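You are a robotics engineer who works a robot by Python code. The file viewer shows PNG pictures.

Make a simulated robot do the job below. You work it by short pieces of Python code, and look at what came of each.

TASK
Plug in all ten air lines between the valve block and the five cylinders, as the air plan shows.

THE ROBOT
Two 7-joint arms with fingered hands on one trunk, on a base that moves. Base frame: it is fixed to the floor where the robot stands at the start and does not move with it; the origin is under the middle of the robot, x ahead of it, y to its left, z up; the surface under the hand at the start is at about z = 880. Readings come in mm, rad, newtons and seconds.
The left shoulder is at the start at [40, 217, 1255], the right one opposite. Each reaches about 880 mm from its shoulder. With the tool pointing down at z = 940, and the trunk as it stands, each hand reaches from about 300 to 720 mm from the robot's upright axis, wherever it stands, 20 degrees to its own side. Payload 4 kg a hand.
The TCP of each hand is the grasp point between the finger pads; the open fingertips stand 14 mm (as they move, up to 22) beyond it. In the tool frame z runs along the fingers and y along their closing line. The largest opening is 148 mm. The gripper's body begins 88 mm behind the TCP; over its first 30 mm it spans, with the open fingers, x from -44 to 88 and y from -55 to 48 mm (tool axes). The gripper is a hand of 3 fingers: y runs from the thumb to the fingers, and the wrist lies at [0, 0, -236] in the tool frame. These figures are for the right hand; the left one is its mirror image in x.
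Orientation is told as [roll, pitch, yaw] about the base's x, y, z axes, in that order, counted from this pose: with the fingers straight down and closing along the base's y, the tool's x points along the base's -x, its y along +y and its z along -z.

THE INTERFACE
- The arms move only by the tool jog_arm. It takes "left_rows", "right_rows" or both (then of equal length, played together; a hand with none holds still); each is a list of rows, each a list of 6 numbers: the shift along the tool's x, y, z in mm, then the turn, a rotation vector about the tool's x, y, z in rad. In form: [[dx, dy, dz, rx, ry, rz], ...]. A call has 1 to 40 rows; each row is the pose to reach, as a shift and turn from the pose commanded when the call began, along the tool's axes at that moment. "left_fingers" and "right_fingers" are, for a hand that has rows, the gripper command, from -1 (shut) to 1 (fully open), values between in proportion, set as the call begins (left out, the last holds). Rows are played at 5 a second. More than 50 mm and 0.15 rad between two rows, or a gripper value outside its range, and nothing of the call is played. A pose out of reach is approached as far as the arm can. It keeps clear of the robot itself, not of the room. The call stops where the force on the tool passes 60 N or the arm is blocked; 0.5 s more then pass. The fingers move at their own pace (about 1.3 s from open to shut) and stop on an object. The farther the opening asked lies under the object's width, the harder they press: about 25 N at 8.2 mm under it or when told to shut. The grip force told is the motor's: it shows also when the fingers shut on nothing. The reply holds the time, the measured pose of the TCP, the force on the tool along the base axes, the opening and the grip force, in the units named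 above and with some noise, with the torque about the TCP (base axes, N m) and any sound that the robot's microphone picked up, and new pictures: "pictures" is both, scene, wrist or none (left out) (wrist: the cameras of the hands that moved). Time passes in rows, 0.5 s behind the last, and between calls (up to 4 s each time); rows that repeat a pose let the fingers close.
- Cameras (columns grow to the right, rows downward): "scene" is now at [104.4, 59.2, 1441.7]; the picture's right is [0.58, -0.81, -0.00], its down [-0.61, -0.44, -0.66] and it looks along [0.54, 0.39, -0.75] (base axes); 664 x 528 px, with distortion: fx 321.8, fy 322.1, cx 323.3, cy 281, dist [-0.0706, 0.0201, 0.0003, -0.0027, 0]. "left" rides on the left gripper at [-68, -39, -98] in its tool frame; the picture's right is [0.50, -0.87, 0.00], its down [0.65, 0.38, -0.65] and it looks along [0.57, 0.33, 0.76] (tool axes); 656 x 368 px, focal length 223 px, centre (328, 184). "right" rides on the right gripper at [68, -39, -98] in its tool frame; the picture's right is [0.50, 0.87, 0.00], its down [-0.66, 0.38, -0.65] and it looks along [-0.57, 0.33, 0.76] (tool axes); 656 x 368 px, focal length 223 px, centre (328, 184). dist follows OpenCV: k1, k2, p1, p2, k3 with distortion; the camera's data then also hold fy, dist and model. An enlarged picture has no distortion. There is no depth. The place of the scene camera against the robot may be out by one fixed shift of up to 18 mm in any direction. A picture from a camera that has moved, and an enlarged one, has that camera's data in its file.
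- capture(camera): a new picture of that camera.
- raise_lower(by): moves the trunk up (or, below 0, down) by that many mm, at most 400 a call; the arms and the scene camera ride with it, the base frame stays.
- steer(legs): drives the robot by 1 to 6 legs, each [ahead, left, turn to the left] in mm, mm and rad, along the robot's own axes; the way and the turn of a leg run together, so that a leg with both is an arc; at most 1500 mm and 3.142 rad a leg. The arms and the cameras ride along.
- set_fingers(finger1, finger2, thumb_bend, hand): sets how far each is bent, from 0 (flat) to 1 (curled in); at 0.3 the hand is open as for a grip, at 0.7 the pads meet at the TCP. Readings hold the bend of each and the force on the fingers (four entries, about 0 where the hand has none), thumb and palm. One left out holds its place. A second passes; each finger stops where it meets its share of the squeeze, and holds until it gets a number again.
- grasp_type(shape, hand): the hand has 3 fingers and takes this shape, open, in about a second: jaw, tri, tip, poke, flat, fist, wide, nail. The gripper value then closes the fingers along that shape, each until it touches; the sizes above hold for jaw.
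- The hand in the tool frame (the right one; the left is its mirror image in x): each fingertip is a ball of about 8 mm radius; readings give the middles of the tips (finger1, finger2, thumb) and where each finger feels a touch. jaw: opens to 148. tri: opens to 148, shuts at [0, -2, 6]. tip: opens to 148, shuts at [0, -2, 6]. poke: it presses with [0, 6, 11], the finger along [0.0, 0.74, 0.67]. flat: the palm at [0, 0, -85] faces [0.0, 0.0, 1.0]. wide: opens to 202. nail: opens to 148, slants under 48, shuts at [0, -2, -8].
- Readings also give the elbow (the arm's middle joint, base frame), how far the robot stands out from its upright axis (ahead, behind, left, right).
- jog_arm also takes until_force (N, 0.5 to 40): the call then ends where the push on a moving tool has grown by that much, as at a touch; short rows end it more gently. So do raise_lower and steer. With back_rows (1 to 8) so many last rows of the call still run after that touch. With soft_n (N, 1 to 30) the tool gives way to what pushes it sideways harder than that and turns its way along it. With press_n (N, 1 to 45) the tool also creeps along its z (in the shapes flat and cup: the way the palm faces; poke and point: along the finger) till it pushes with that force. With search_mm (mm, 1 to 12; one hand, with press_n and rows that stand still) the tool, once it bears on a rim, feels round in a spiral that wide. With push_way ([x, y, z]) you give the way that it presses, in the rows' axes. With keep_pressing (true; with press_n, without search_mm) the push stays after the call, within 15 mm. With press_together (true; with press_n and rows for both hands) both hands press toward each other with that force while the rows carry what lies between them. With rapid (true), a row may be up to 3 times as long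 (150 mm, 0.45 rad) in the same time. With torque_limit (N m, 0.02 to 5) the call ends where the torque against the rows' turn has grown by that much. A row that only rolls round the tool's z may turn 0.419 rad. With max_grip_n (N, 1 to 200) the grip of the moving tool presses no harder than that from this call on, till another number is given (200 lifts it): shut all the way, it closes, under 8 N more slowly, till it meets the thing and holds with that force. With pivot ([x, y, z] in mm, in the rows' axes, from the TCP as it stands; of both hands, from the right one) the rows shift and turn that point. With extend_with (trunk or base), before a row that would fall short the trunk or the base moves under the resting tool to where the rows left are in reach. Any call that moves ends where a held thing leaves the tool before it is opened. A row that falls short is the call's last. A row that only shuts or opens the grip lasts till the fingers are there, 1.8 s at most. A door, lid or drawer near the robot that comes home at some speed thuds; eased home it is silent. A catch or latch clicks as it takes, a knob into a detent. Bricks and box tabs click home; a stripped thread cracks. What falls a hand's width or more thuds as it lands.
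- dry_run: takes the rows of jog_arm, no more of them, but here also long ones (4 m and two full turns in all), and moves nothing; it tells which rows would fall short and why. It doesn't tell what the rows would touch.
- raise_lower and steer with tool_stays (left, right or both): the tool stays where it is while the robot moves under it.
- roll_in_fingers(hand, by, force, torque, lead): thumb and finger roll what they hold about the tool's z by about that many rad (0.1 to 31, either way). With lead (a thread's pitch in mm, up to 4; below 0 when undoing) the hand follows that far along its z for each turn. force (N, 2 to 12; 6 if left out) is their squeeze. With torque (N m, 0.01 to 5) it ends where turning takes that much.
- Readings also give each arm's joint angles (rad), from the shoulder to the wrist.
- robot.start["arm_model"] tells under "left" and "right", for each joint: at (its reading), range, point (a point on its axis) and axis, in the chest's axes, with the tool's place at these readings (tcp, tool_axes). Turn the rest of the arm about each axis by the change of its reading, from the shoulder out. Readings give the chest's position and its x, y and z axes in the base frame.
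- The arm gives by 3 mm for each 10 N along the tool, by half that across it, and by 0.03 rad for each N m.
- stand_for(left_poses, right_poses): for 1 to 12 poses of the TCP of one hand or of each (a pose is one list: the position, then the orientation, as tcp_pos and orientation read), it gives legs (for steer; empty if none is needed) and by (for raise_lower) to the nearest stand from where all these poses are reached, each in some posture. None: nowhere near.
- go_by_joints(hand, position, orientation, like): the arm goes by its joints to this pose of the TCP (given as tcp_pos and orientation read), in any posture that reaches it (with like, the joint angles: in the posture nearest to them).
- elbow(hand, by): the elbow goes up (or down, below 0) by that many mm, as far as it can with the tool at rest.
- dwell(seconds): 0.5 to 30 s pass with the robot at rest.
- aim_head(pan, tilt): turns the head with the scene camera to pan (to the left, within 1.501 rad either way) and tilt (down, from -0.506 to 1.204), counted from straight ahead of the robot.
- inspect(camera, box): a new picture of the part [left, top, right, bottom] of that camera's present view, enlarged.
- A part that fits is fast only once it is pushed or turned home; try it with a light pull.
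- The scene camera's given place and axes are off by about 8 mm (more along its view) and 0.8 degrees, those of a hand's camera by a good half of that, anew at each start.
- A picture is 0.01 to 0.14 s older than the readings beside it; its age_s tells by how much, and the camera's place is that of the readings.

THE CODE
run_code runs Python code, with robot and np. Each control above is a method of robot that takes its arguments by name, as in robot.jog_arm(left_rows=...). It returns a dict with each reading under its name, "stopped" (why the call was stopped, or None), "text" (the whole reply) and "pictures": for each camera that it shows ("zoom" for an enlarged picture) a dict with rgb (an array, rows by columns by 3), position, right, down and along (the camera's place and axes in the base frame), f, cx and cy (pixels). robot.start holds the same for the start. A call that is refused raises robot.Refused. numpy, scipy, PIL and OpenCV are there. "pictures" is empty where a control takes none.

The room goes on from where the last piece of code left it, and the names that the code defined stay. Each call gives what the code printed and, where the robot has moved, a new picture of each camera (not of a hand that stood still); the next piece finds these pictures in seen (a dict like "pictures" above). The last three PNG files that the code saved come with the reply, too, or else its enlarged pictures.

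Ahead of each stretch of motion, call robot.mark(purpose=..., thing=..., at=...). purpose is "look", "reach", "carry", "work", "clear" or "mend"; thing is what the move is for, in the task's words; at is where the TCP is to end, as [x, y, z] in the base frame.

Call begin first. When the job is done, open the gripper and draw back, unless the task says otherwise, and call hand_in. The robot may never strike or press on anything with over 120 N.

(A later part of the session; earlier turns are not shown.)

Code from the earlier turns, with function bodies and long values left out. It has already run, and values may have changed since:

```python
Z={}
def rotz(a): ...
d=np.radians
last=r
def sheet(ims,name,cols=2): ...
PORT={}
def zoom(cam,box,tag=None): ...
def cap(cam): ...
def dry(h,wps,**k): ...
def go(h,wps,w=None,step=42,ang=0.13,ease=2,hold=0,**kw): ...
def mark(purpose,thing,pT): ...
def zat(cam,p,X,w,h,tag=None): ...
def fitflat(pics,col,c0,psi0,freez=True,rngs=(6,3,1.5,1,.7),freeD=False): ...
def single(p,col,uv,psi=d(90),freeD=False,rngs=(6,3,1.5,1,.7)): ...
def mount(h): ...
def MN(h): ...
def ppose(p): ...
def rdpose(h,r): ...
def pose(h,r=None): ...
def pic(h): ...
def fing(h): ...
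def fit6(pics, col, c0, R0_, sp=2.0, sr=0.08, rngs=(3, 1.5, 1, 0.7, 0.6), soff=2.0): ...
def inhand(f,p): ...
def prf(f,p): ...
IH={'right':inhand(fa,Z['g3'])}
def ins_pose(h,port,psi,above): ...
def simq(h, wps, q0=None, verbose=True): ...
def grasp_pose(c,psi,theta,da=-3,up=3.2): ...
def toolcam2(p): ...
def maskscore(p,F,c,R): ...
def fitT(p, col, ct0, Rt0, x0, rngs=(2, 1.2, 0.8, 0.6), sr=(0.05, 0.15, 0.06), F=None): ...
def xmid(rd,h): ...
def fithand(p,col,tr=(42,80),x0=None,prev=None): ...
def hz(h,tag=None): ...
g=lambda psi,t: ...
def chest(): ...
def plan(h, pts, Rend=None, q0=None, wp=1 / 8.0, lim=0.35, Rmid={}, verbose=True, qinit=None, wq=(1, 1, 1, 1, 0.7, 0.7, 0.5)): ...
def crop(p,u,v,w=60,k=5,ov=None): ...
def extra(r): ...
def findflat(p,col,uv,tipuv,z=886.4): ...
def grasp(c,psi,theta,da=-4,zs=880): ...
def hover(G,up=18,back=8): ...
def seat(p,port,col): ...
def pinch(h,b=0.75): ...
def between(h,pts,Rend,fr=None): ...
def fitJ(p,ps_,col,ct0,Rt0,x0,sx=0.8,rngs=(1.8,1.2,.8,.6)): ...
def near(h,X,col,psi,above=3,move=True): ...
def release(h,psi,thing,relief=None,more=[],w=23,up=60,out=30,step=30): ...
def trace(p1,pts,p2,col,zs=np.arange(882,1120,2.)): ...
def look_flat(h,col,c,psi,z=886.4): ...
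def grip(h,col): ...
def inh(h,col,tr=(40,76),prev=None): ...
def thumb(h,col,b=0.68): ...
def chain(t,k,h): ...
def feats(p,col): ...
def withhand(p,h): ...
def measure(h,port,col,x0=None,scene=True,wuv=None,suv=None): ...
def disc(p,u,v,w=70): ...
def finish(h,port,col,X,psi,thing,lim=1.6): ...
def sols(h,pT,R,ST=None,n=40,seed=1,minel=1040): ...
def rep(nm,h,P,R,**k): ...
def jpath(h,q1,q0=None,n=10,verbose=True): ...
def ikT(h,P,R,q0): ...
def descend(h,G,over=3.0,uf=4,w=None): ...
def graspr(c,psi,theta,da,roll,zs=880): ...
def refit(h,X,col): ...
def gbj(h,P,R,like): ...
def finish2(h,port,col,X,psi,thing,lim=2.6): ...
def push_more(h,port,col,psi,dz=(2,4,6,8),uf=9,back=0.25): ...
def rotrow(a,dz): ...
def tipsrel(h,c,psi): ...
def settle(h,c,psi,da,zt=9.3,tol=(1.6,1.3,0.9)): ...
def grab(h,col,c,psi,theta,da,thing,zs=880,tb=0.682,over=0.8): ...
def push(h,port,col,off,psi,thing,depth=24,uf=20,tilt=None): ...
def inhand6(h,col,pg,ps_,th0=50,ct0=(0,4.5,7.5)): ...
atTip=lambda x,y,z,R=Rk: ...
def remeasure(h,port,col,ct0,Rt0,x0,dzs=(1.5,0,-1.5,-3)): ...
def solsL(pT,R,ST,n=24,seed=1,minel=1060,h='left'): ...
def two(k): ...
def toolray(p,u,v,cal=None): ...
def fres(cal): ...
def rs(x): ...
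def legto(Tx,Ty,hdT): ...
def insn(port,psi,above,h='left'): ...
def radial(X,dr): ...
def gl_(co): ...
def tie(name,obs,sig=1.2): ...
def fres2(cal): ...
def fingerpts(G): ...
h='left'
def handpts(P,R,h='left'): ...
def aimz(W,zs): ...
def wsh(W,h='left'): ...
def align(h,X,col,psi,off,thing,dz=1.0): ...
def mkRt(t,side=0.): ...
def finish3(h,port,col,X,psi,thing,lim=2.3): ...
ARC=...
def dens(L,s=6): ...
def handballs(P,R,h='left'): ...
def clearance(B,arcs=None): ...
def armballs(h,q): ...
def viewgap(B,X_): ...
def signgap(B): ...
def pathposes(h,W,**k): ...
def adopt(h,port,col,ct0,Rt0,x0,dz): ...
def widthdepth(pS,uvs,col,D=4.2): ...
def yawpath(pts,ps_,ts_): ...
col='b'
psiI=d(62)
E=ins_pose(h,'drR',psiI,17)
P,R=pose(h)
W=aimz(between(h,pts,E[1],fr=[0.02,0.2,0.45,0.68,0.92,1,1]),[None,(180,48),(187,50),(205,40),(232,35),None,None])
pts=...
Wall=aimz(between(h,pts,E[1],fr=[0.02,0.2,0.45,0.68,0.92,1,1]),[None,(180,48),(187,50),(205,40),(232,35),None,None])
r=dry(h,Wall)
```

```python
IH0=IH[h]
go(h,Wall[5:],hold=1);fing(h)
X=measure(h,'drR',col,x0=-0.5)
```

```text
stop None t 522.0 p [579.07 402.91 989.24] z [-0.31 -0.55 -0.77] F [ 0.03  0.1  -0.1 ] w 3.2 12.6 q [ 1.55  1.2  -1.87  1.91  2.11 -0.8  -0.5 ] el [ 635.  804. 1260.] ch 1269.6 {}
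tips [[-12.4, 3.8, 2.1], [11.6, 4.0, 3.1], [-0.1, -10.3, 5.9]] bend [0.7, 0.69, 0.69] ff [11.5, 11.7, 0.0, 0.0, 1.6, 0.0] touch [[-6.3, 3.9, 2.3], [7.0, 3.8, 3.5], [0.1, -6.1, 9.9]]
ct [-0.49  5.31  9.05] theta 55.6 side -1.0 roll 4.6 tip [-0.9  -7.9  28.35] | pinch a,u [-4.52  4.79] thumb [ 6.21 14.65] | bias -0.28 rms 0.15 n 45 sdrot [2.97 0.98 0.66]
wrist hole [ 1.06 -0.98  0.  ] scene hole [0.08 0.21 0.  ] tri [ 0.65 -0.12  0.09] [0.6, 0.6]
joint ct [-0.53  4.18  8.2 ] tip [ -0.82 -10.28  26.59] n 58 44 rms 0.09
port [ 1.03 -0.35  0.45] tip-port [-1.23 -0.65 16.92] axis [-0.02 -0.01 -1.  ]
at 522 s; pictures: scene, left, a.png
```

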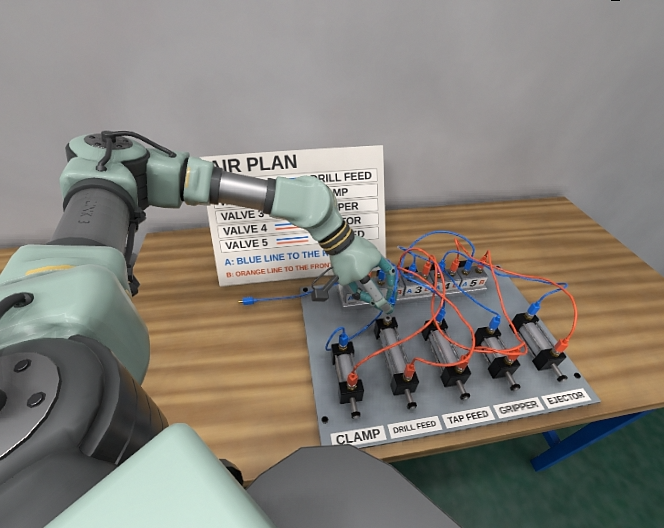

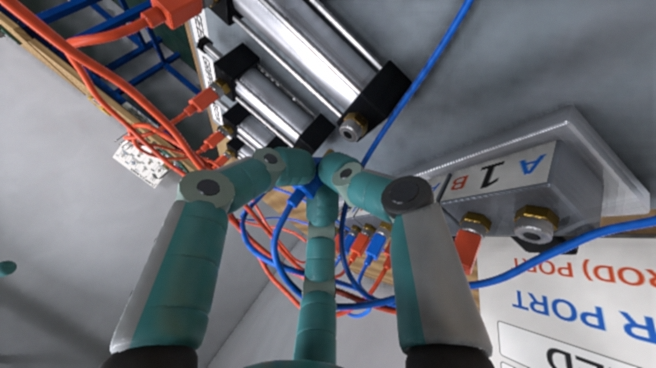

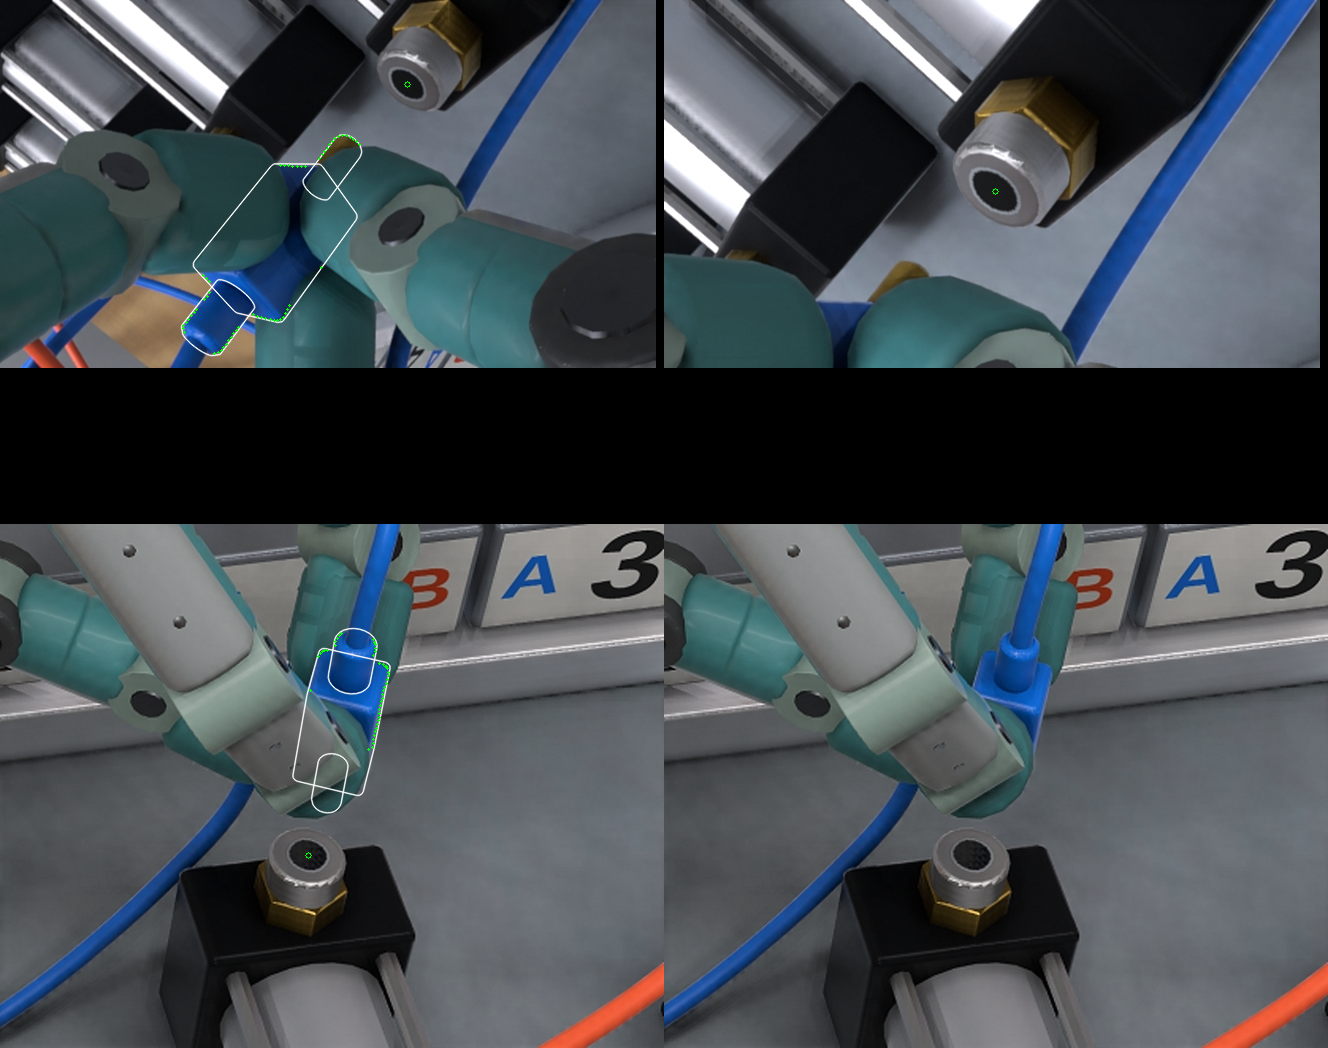

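```python
r=finish3(h,'drR',col,X,psiI,'last blue air line into the drill feed rear port')
```

```text
stop None t 522.9 p [579.71 404.15 975.83] z [-0.29 -0.55 -0.79] F [-0.99  0.16  0.9 ] w 3.1 12.7 q [ 1.54  1.19 -1.89  1.92  2.03 -0.77 -0.46] el [ 640.  802. 1258.] ch 1269.6 {}
tips [[-12.4, 3.8, 2.1], [11.6, 4.0, 3.1], [-0.1, -10.3, 5.9]] bend [0.7, 0.69, 0.69] ff [11.6, 11.6, 0.1, 0.0, 1.7, 0.0] touch [[-5.8, 3.2, 2.3], [6.7, 3.3, 2.9], [0.4, -3.9, 10.1]]
tip-port [0.16 0.93 3.35] axis [-0.  0. -1.] n 59 shift in hand [ 0.01  0.02 -0.04]
joint ct [-0.42  4.29  8.34] tip [ -0.77 -10.22  26.7 ] n 59 39 rms 0.10
tip-port [0.16 0.73 3.26] axis [-0.  0. -1.]
stop None t 525.7 p [578.41 402.41 957.39] z [-0.23 -0.44 -0.87] F [ 1.65  2.36 16.  ] w 5.3 15.1 q [ 1.58  1.1  -1.94  1.91  1.9  -0.87 -0.25] el [ 643.  772. 1260.] ch 1269.8 {'heard': 'snap'}
tips [[-10.8, 3.8, 1.4], [12.0, 5.3, 1.6], [-0.6, -11.1, 6.0]] bend [0.7, 0.69, 0.68] ff [14.8, 15.4, 0.0, 0.1, 0.8, 0.1] touch [[-5.5, 5.6, 3.0], [6.7, 4.8, 2.1], [3.7, -8.7, 11.0]]
tilt 9 went [ -1.31  -1.75 -18.45] heard snap
drR gap 4.0 xy [0.01 0.01] n 14
at 526 s; pictures: scene, left, near.png, refit.png, a.png
```

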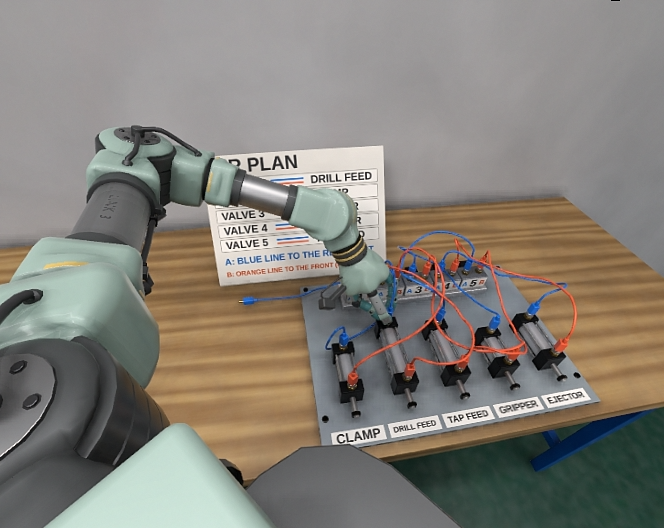

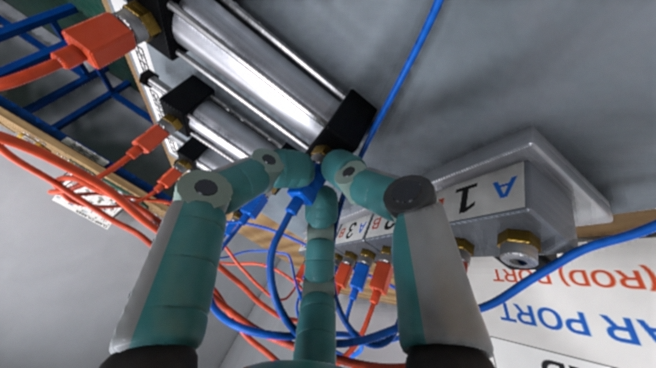

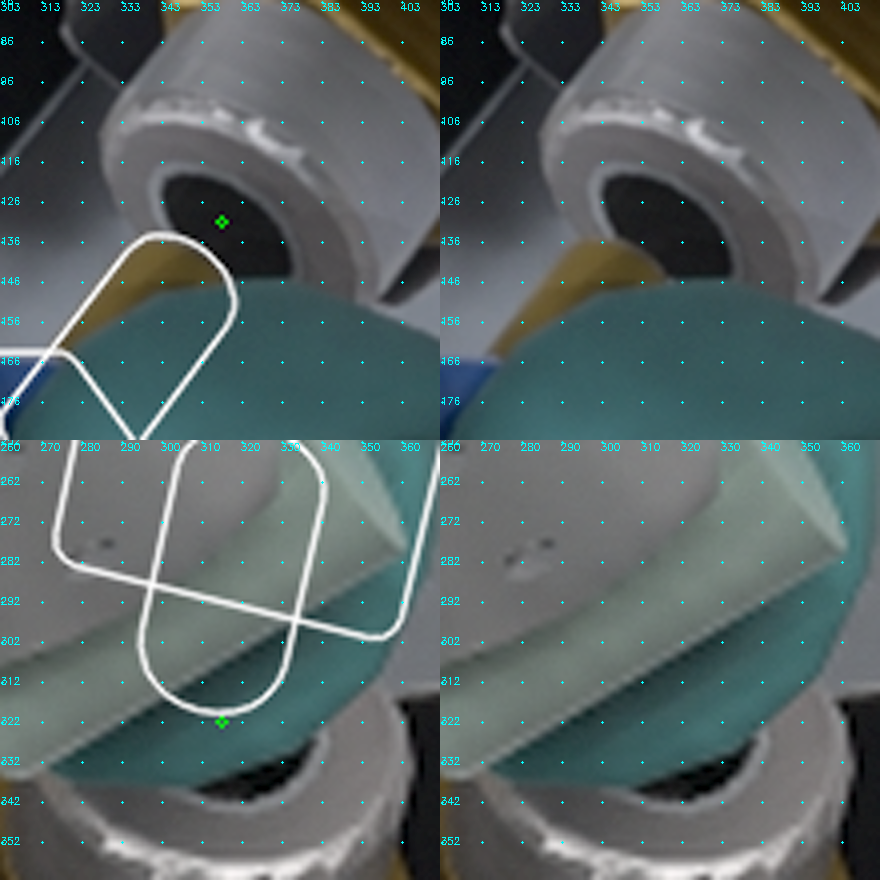

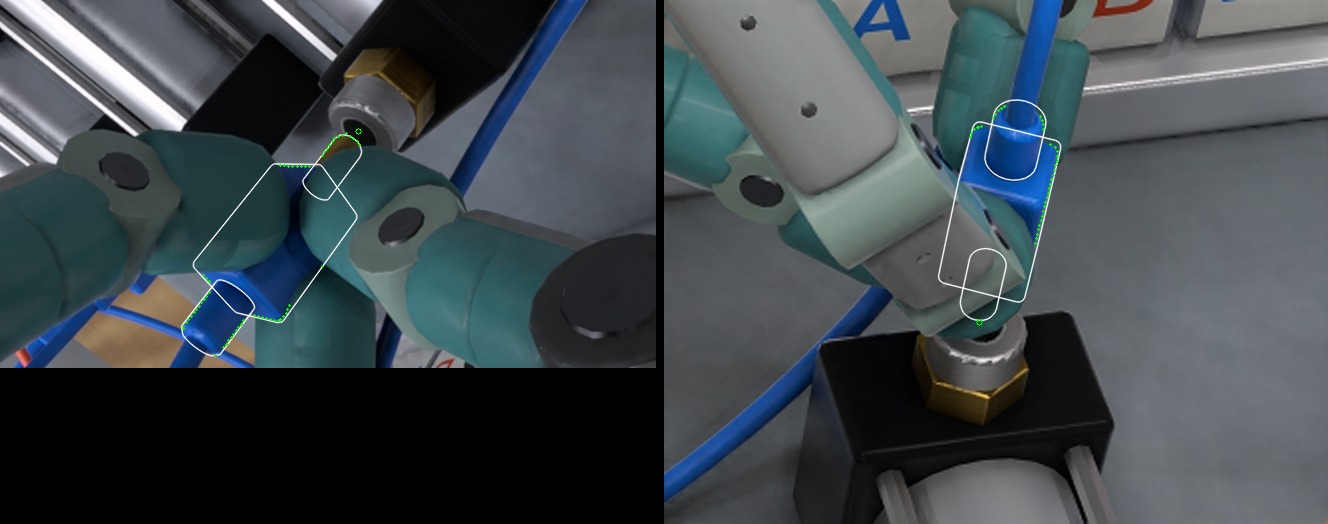

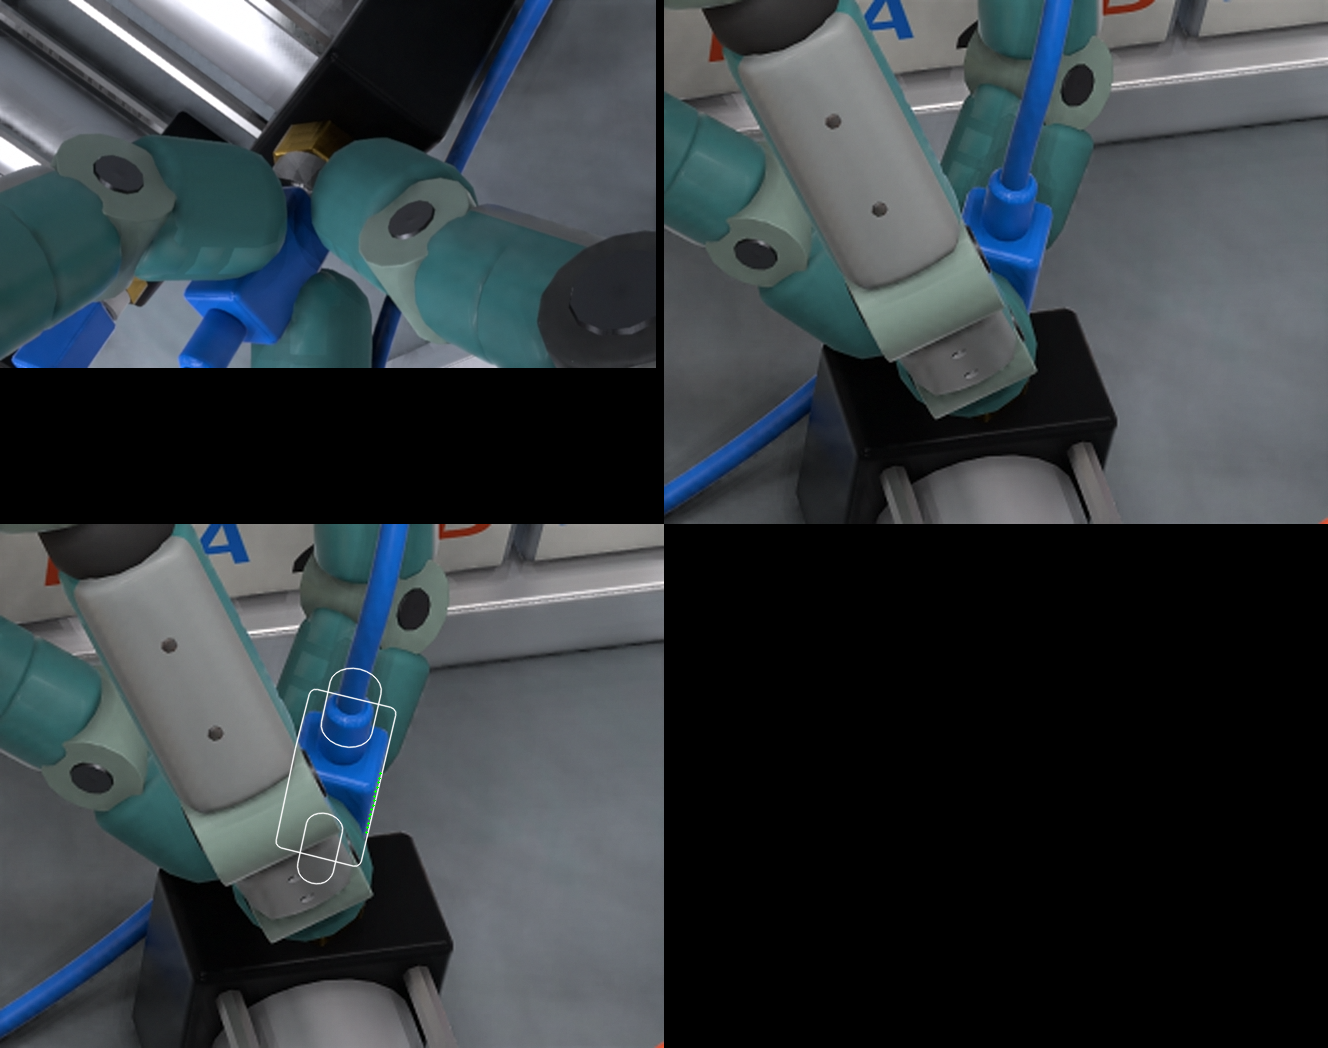

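```python
P,R=pose(h);hv=rotz(psiI)[:,0];r=dry(h,[(P+hv*5+[0,0,14],R),(P+hv*45+[0,0,130],R)],step=30)
if 'every row' in r['text']:
    r=release(h,psiI,'last blue air line at the drill feed rear port',up=130,out=45,w=25)
    im=seat(zat('scene',cap('scene'),PORT['drR']+[0,0,15],50,40),'drR','b')
    p=zoom('scene',[220,265,310,337],'Sb5f');p2=zoom('scene',[220,220,440,400],'Sw');sheet([p,p2,im],'a.png')
```

```text
7 every row is in reach
left fingertips at the last pose, as now bent (base frame): [[457.0, 578.0, 1080.0], [479.0, 571.0, 1080.0], [471.0, 586.0, 1068.0]]
stop None t 528.0 p [ 599.28  440.84 1087.4 ] z [-0.23 -0.43 -0.87] F [-0.54 -0.48 -0.6 ] w 26.3 0.1 q [ 1.85  1.25 -1.85  1.97  2.23 -1.26 -0.18] el [ 630.  825. 1306.] ch 1275.5 {}
heard None
drR gap -0.5 xy [0.12 0.25] n 87
at 529 s; pictures: scene, left, a.png
```

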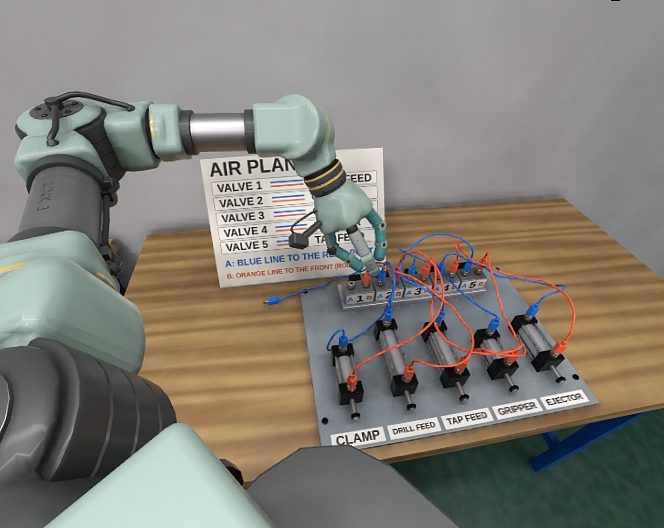

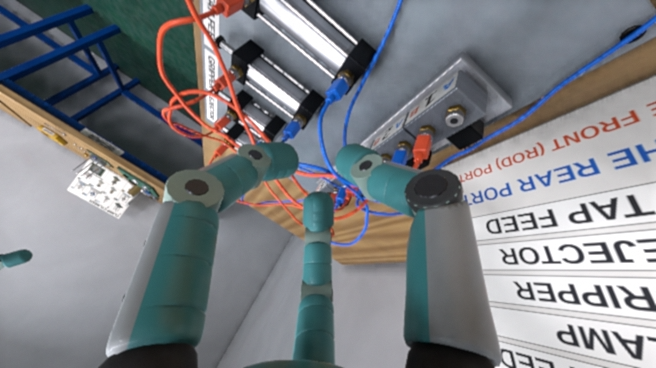

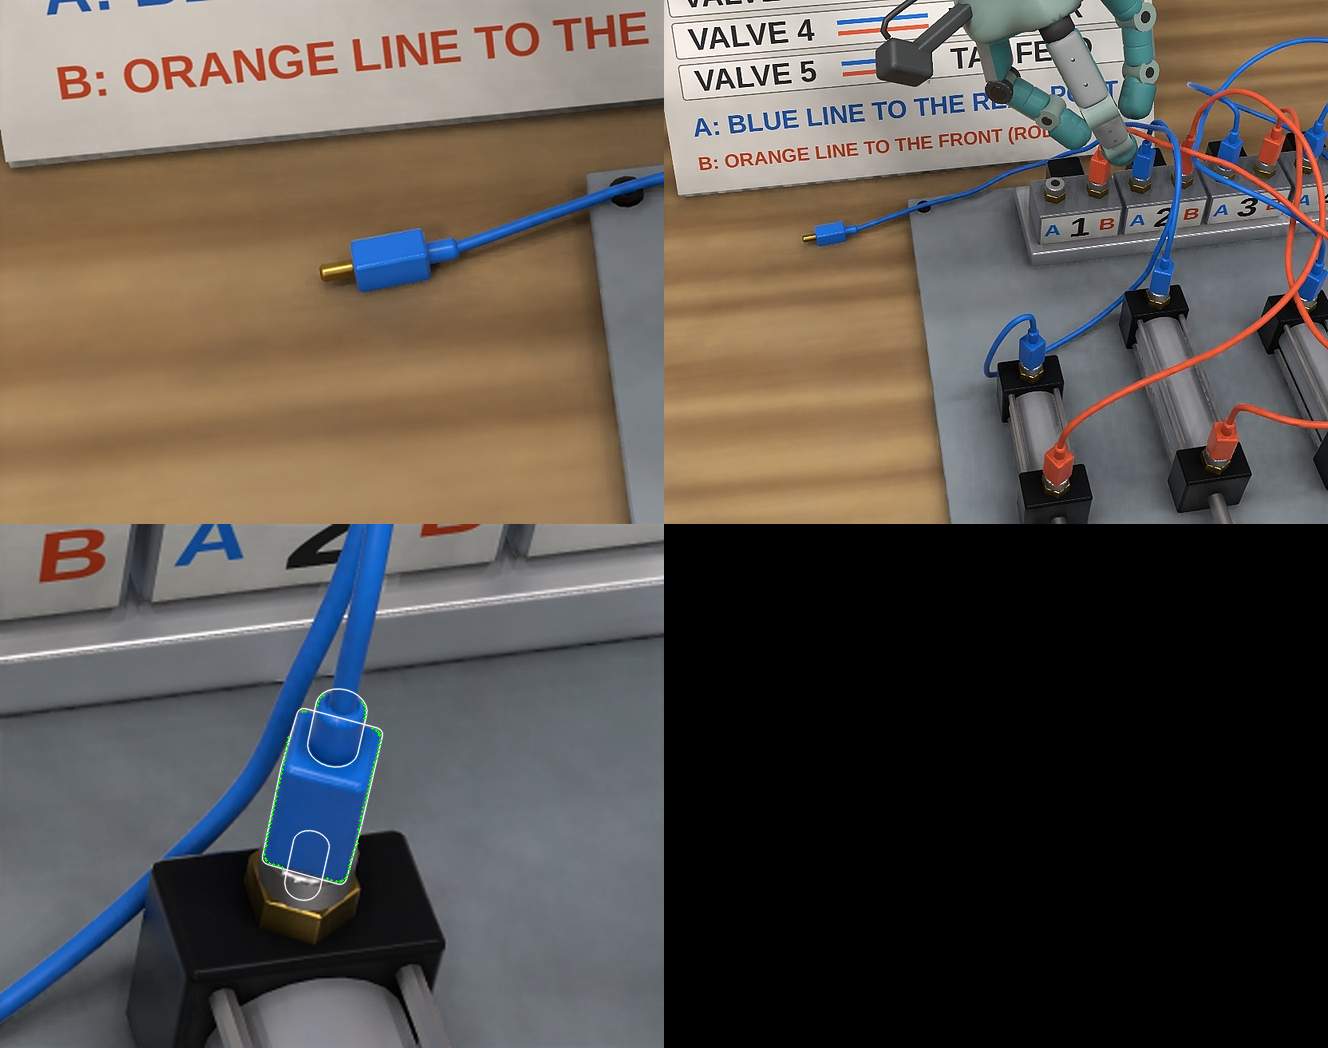

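```python
fo=findflat(Z['Sb5f'],'b',(390,260),(322,272));c=fo['c']+[1.0,-2.0,0];psi=fo['psi'];psiG=psi-d(4)
G=grasp(c,psiG,d(46),da=-4.5);H=hover(G,25,8);rep('G',h,*G)
W=between(h,[np.array([655,530,1075.]),H[0]+[-8,-14,50],H[0]],H[1],fr=[0.4,0.9,1]);dry(h,W+[G]);simq(h,W+[G]);wsh(W)
for x_ in pathposes(h,W+[G]): print(x_[0].round(),sorted((v_,k_) for k_,v_ in clearance(handballs(*x_)).items())[:1],signgap(handballs(*x_)))
```

```text
plug [714.24 625.87 886.4 ] psi 94.7 rms 0.29 [159]
G | +1 m 0.29 [ 1.51  0.76 -2.27  1.25 -2.18  2.02  2.29] el1241 | -1 m 0.59 [ 1.37  0.82 -1.98  1.25  2.27 -2.25  0.62] el1212
14 every row is in reach
left fingertips at the last pose, as now bent (base frame): [[519.0, 775.0, 891.0], [554.0, 785.0, 892.0], [531.0, 801.0, 914.0]]
True [ 1.86  1.24 -1.87  1.94  2.25 -1.3  -0.17] [ 630.  820. 1310.]
True [ 1.9   1.24 -1.89  1.93  2.26 -1.4  -0.1 ] [ 630.  820. 1315.]
True [ 1.95  1.22 -1.93  1.91  2.29 -1.53  0.  ] [ 630.  817. 1322.]
True [ 1.98  1.2  -1.98  1.88  2.32 -1.65  0.09] [ 631.  811. 1329.]
True [ 2.01  1.17 -2.03  1.85  2.34 -1.76  0.18] [ 632.  802. 1335.]
True [ 2.02  1.13 -2.09  1.81  2.37 -1.85  0.26] [ 633.  789. 1342.]
True [ 2.02  1.08 -2.15  1.77  2.38 -1.91  0.32] [ 635.  773. 1345.]
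True [ 1.99  1.03 -2.21  1.71  2.38 -1.95  0.37] [ 637.  753. 1345.]
True [ 1.94  0.97 -2.26  1.65  2.38 -1.98  0.42] [ 639.  730. 1340.]
True [ 1.87  0.9  -2.31  1.57  2.38 -1.99  0.45] [ 640.  704. 1329.]
True [ 1.79  0.83 -2.36  1.46  2.39 -2.01  0.48] [ 640.  677. 1312.]
True [ 1.66  0.76 -2.38  1.33  2.38 -1.99  0.47] [ 637.  650. 1281.]
True [ 1.59  0.74 -2.38  1.26  2.35 -1.97  0.46] [ 635.  642. 1259.]
True [ 1.55  0.74 -2.37  1.25  2.33 -1.94  0.45] [ 634.  642. 1250.]
[ 655.  530. 1075.] [-0.07  0.04 -1.  ] wr-sh 439.0
[707. 598. 976.] [-0.    0.62 -0.78] wr-sh 518.0
[715. 612. 926.] [-0.01  0.72 -0.69] wr-sh 550.0
[ 604.  449. 1087.] [((57, 'fR'), 'drO')] (230, 'th')
[ 613.  464. 1087.] [((68, 'fR'), 'drO')] (225, 'th')
[ 626.  485. 1084.] [((83, 'fR'), 'drO')] (215, 'fR')
[ 638.  505. 1081.] [((95, 'fR'), 'drO')] (201, 'fR')
[ 650.  523. 1077.] [((106, 'fR'), 'drO')] (188, 'fR')
[ 661.  538. 1072.] [((114, 'fR'), 'drO')] (174, 'fR')
[ 671.  552. 1061.] [((120, 'fR'), 'drO')] (158, 'fR')
[ 681.  564. 1045.] [((124, 'fR'), 'drO')] (140, 'fR')
[ 691.  576. 1025.] [((123, 'body'), 'drO')] (120, 'fR')
[ 699.  587. 1002.] [((102, 'body'), 'drO')] (99, 'fR')
[707. 598. 977.] [((82, 'body'), 'drO')] (78, 'fR')
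[715. 609. 940.] [((62, 'neck'), 'drO')] (50, 'fR')
[715. 616. 914.] [((45, 'neck'), 'drO')] (35, 'fR')
[715. 620. 901.] [((40, 'neck'), 'drO')] (29, 'fR')
at 529 s; pictures: scene
```

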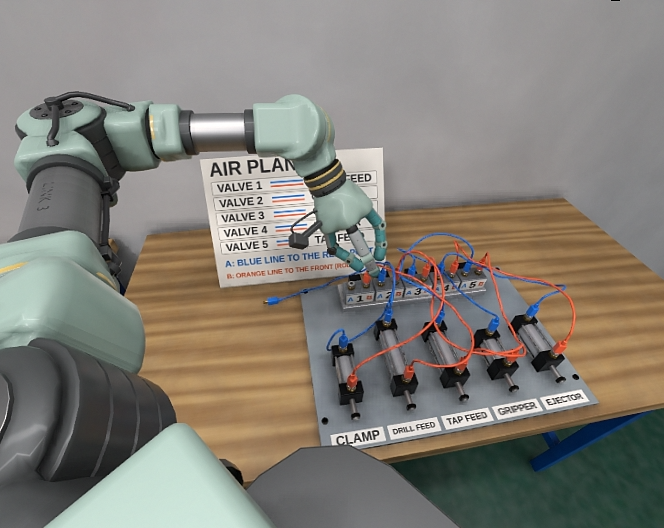

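```python
mark('reach','last blue air line, free plug',G[0]);go(h,W,hold=1);fing(h)
f=look_flat(h,col,c,psi)
```

```text
stop None t 532.0 p [714.79 613.25 928.09] z [-0.01  0.72 -0.7 ] F [ 0.19 -0.05 -0.7 ] w 26.3 0.1 q [ 1.52  0.81 -2.17  1.32  2.34 -2.17  0.61] el [ 641.  669. 1253.] ch 1280.0 {}
tips [[-17.9, 11.1, 5.3], [17.8, 9.6, 5.9], [-0.3, -21.4, 6.2]] bend [0.63, 0.63, 0.63] ff [0.0, 0.1, 0.0, 0.1, 0.0, 0.0] touch None
plug [715.57 623.07 886.39] psi 94.9 rms 0.17 [103] moved [ 0.33 -0.8 ]
at 532 s; pictures: scene, left, a.png
```

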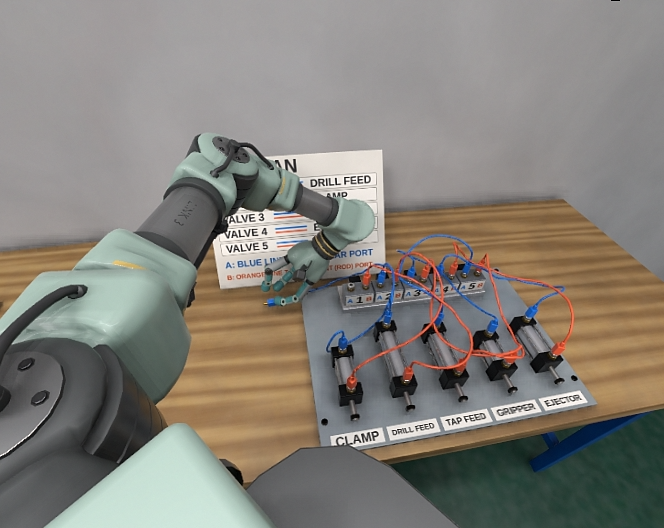

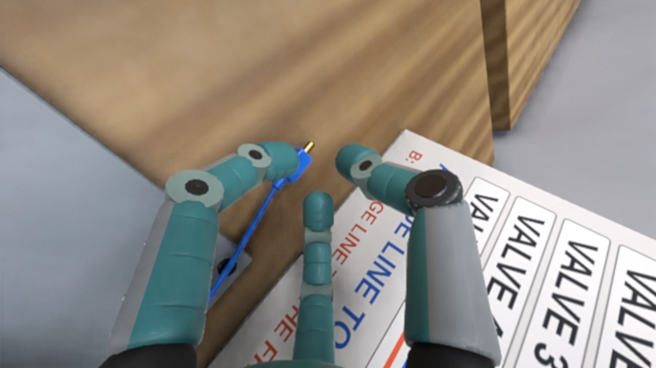

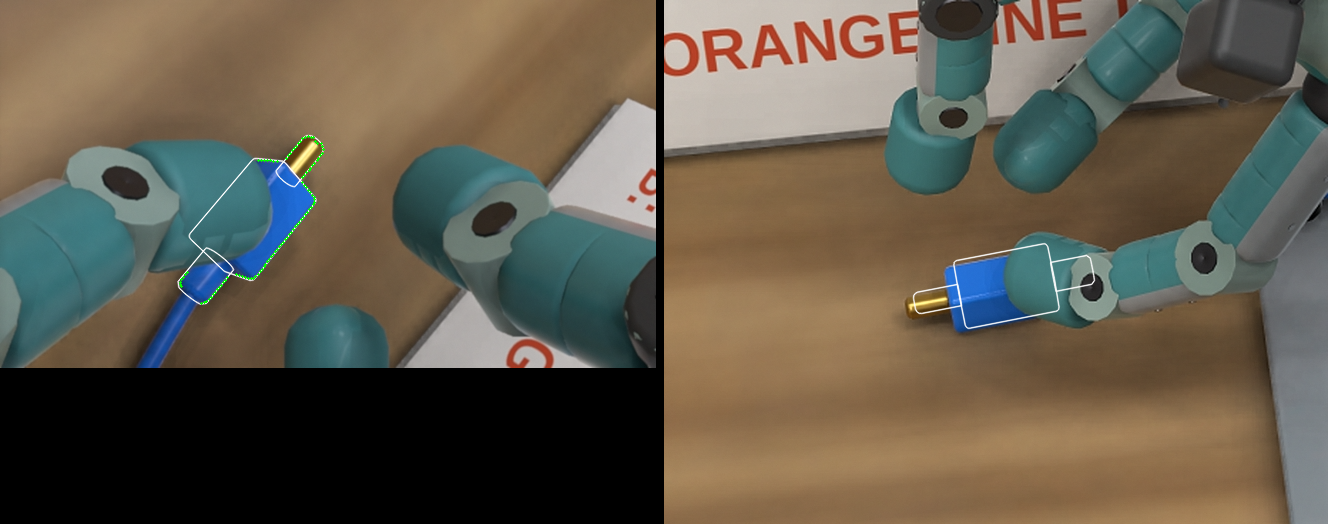

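```python
c=0.85*f['c']+0.15*c;psiG=d(93.5)
f=grab(h,col,c,psiG,d(46),-4.0,'last blue air line, free plug',over=0.6)
```

```text
stop None t 533.8 p [715.15 620.52 901.18] z [-0.04  0.72 -0.69] F [-0.32 -0.85 -0.2 ] w 26.3 0.1 q [ 1.45  0.79 -2.15  1.23  2.31 -2.12  0.58] el [ 638.  665. 1233.] ch 1280.0 {}
tips [[-18.0, 10.1, 6.8], [17.8, 9.6, 5.9], [-0.3, -21.4, 6.2]] bend [0.63, 0.63, 0.63] ff [0.4, 0.1, 0.1, 0.0, 0.0, 0.0] touch [[-14.9, 13.8, 16.0], None, None]
off [-0.56  0.44  0.06]
tips [[-5.3, 18.2, 9.5], [-5.3, -17.2, 9.7]]
tips [[-18.0, 10.1, 6.8], [17.8, 9.6, 5.9], [-0.3, -21.4, 6.2]] bend [0.63, 0.63, 0.63] ff [0.0, 0.0, 0.1, 0.0, 0.0, 0.0] touch None
tips [[-5.8, 18.0, 9.7], [-5.8, -17.4, 9.9]]
stop None t 535.0 p [715.46 619.98 901.47] z [-0.04  0.72 -0.69] F [ 1.12  0.33 -0.1 ] w 11.2 12.2 q [ 1.45  0.79 -2.15  1.23  2.31 -2.12  0.58] el [ 639.  661. 1230.] ch 1280.0 {}
tips [[-11.9, 1.6, 2.5], [11.0, 2.8, 2.5], [-0.3, -21.4, 6.2]] bend [0.69, 0.7, 0.63] ff [11.6, 11.7, 0.0, 0.0, 0.1, 0.0] touch [[-6.9, 2.0, 3.2], [5.8, 1.5, 2.2], None]
ct [0.02 2.03 9.06] theta 43.4 side 0.4 roll -5.1 tip [  0.19 -14.98  25.13] | pinch a,u [-4.64  4.67] thumb [15.06 18.14] | bias -0.09 rms 0.16 n 86 sdrot [1.33 0.89 0.48]
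at 535 s; pictures: scene, left, a.png
```

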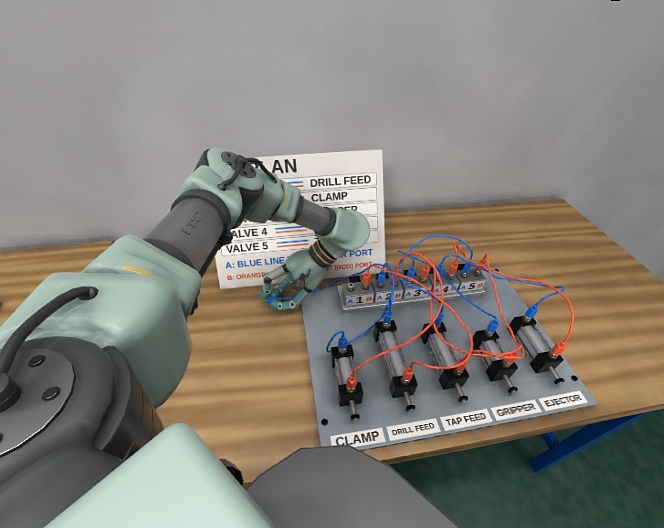

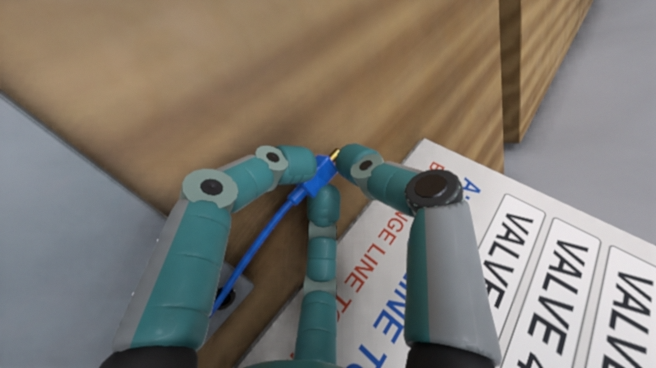

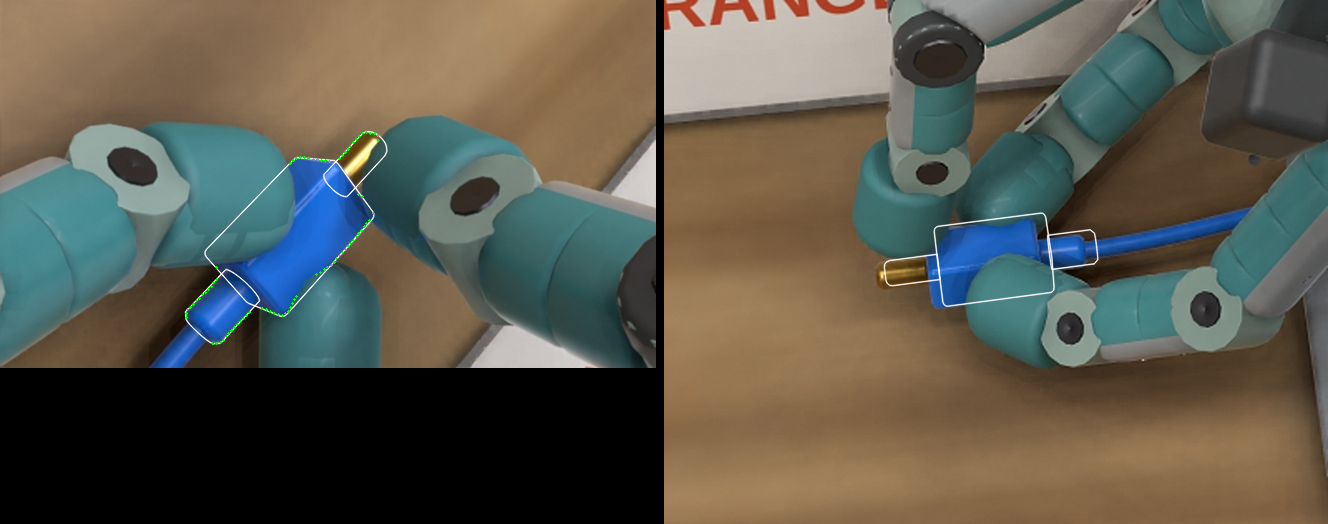

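```python
f=thumb(h,col,0.688);IH0=IH[h];t_in=np.degrees(np.arcsin(IH0[1][2,0]))
if 45<t_in<60 and last[h+'_finger forces'][4]>0.8:
    IH[h]=(IH0[0]-np.array([0.5,0.3,0.7]),IH0[1]);psiI=d(56);E=ins_pose(h,'1A',psiI,18)
    P,R=pose(h);pts=[P+[-2,-3,40],np.array([702,585,1005.]),E[0]+[8,55,22],E[0]]
    W=between(h,pts,E[1],fr=[0.05,0.55,0.95,1]);r=dry(h,W);print(min(signgap(handballs(*x_)) for x_ in pathposes(h,W)))
    if 'every row' in r['text']:
        mark('carry','last blue air line to valve port 1A',E[0]);go(h,W,hold=1);fing(h)
        X=measure(h,'1A',col,x0=-0.5)
```

```text
stop None t 535.9 p [717.68 620.15 902.  ] z [-0.04  0.72 -0.69] F [-0.18  1.29 -0.1 ] w 4.1 13.7 q [ 1.45  0.79 -2.15  1.23  2.31 -2.12  0.58] el [ 639.  661. 1230.] ch 1280.0 {}
tips [[-12.1, 3.1, 3.7], [10.8, 4.6, 2.0], [0.5, -10.9, 6.6]] bend [0.69, 0.7, 0.69] ff [12.1, 12.4, 0.0, 0.0, 2.3, 0.0] touch [[-6.6, 4.4, 3.1], [6.1, 4.2, 1.6], [-0.9, -6.7, 11.3]]
ct [0.02 4.48 9.87] theta 48.9 side 0.9 roll -4.2 tip [  0.37 -10.92  27.49] | pinch a,u [-4.89  5.12] thumb [ 7.66 13.67] | bias -0.08 rms 0.19 n 63 sdrot [1.75 1.05 0.51]
16 every row is in reach
left fingertips at the last pose, as now bent (base frame): [[534.0, 614.0, 997.0], [556.0, 605.0, 999.0], [549.0, 617.0, 986.0]]
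(33, 'fR')
stop None t 539.7 p [685.8  455.93 997.95] z [-0.42 -0.52 -0.75] F [ 0.34 -0.29 -0.9 ] w 3.7 13.3 q [ 1.31  1.21 -1.54  1.42  2.62 -1.31 -1.  ] el [ 633.  814. 1241.] ch 1280.0 {}
tips [[-12.6, 4.2, 4.9], [10.8, 4.6, 2.0], [-0.2, -10.5, 7.3]] bend [0.69, 0.7, 0.69] ff [11.8, 11.9, 0.0, 0.1, 2.1, 0.0] touch [[-7.1, 4.0, 3.2], [6.1, 3.6, 1.7], [-0.9, -5.0, 10.6]]
ct [-0.5   7.29 11.11] theta 61.8 side 1.3 roll 8.3 tip [ 0.01 -3.77 31.72] | pinch a,u [-5.39  6.06] thumb [ 5.05 17.32] | bias 0.01 rms 0.20 n 44 sdrot [2.16 0.88 0.71]
wrist hole [ 2.32 -0.94  0.  ] scene hole [-0.45 -0.16  0.  ] tri [ 1.7  -1.11 -1.1 ] [1.0, 1.0]
joint ct [-0.91  6.8  10.69] tip [-0.73 -4.73 31.05] n 46 32 rms 0.19
port [ 2.25 -1.61 -0.46] tip-port [-6.22 -3.43 19.45] axis [-0.14 -0.16 -0.98]
at 540 s; pictures: scene, left, a.png
```

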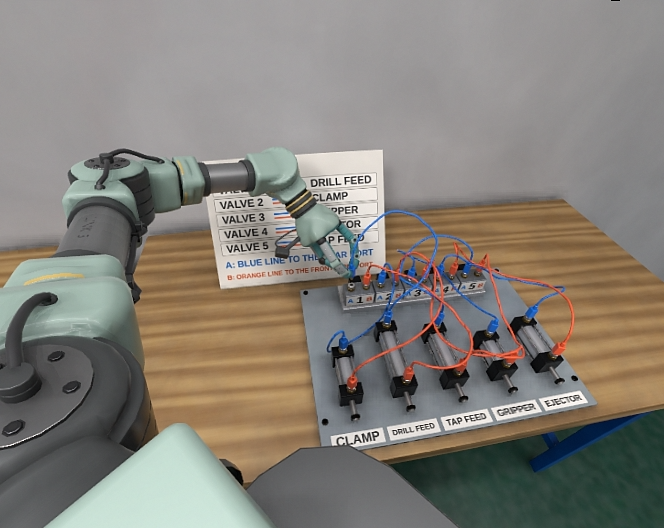

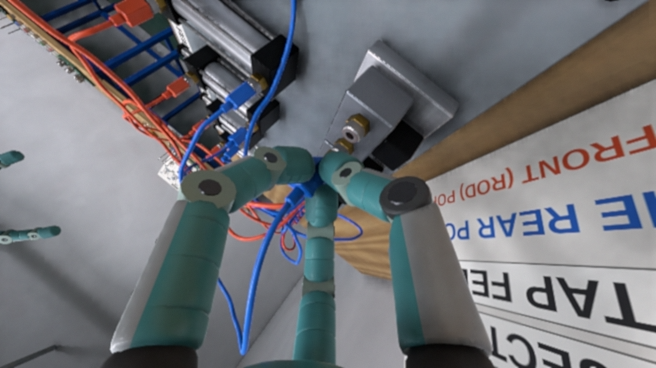

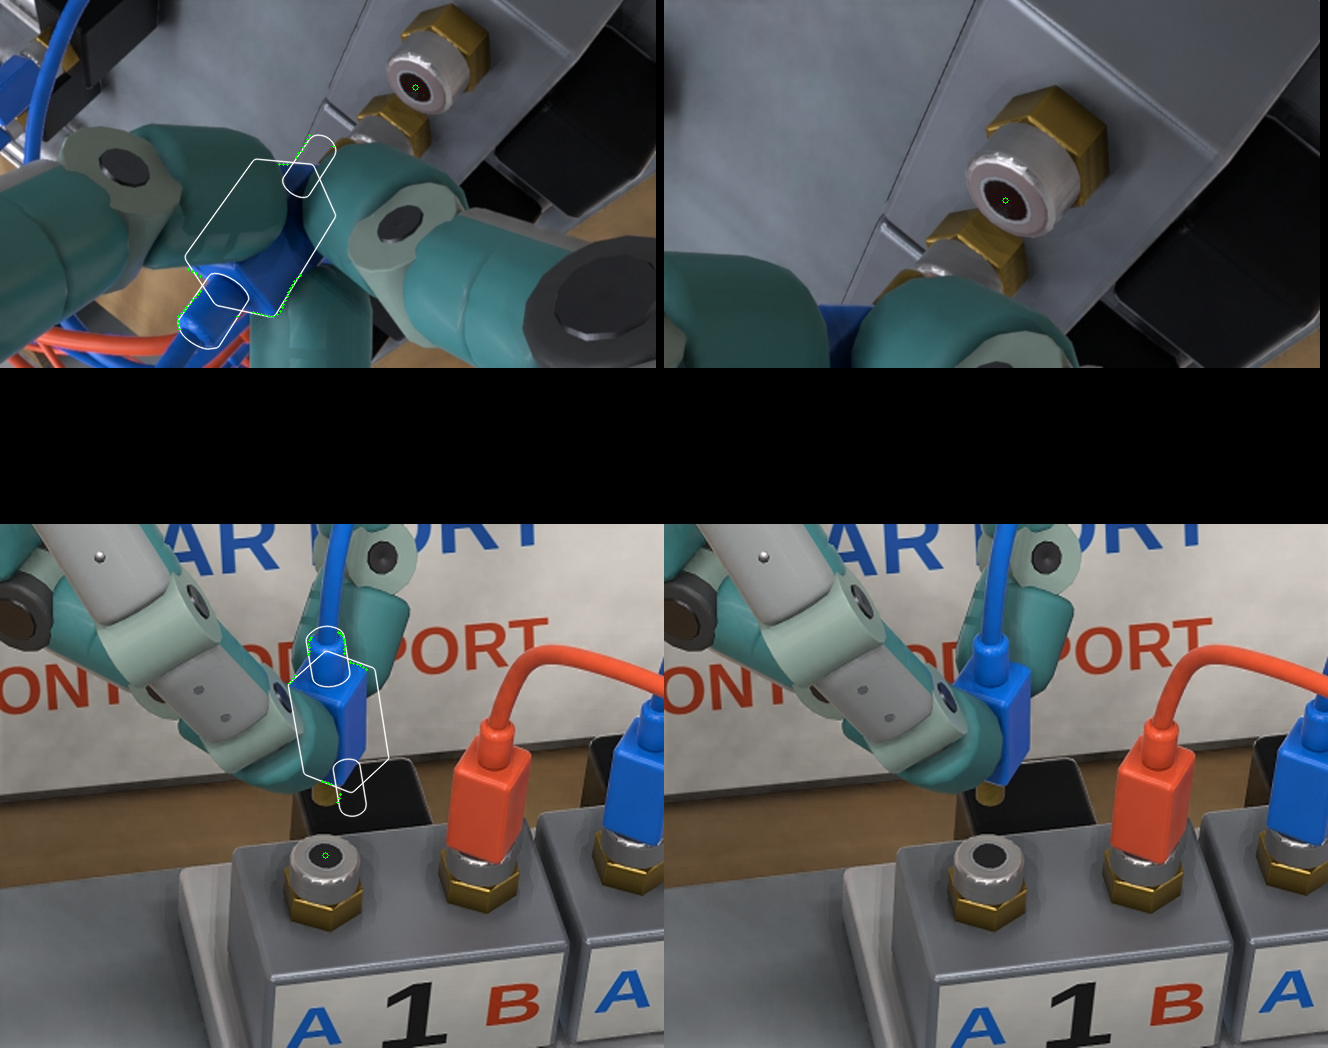

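```python
X=adopt(h,'1A',col,[-0.6,4.8,9.4],mkRt(51,1),-0.6,0.0)
```

```text
joint ct [-1.22  4.63  8.34] tip [-0.55 -9.86 26.7 ] n 54 79 rms 0.21
dz 0.0 port [ 2.32 -0.94  0.  ] tip-port [-2.01  1.11 18.83] axis [-0.03 -0.05 -1.  ]
theta 51.66646913137602
at 540 s; pictures: a.png
```

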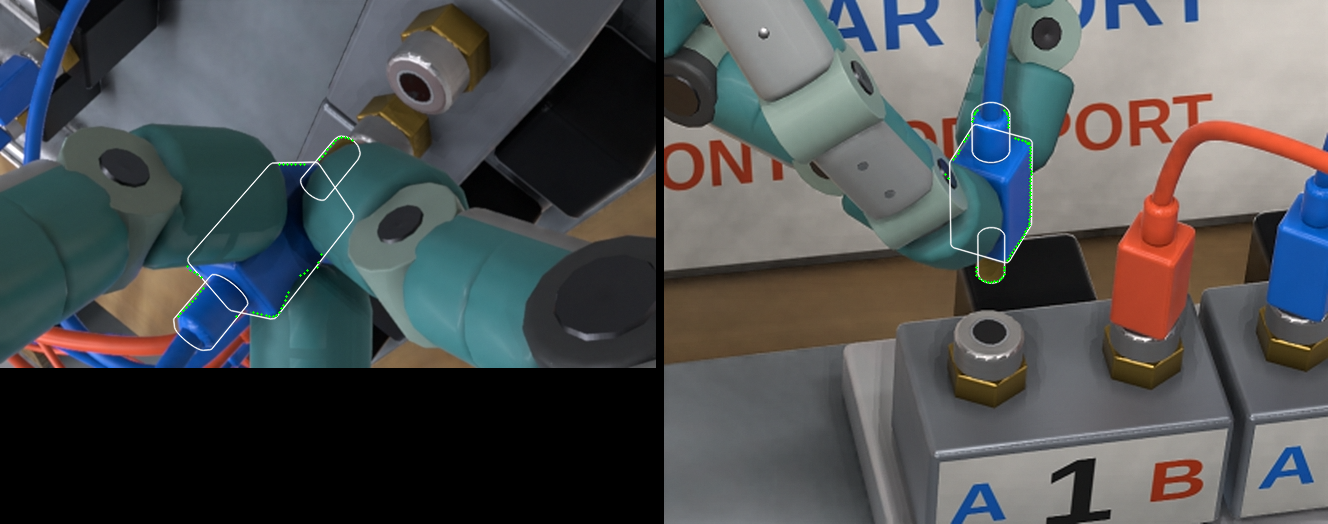

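```python
r=finish3(h,'1A',col,X,psiI,'last blue air line into valve port 1A')
```

```text
stop None t 540.9 p [685.83 451.24 982.51] z [-0.38 -0.49 -0.78] F [-1.25  0.74 -0.2 ] w 3.7 13.1 q [ 1.32  1.19 -1.59  1.43  2.54 -1.26 -0.95] el [ 636.  805. 1246.] ch 1284.0 {}
tips [[-12.6, 4.2, 4.9], [10.8, 4.6, 2.0], [-0.2, -10.5, 7.3]] bend [0.69, 0.7, 0.69] ff [11.8, 12.0, 0.0, 0.0, 2.1, 0.0] touch [[-6.6, 4.6, 2.4], [6.0, 4.3, 2.6], [-1.2, -4.6, 11.3]]
tip-port [-2.32 -3.84  2.81] axis [-0.03 -0.04 -1.  ] n 49 shift in hand [0.01 0.58 0.54]
joint ct [-2.14  3.24  6.54] tip [ -1.02 -11.37  24.78] n 45 71 rms 0.10
tip-port [-0.   -0.19  3.43] axis [ 0.02 -0.01 -1.  ]
refit disagrees, NOT pushed
at 541 s; pictures: scene, left, near.png, a.png, refit.png
```

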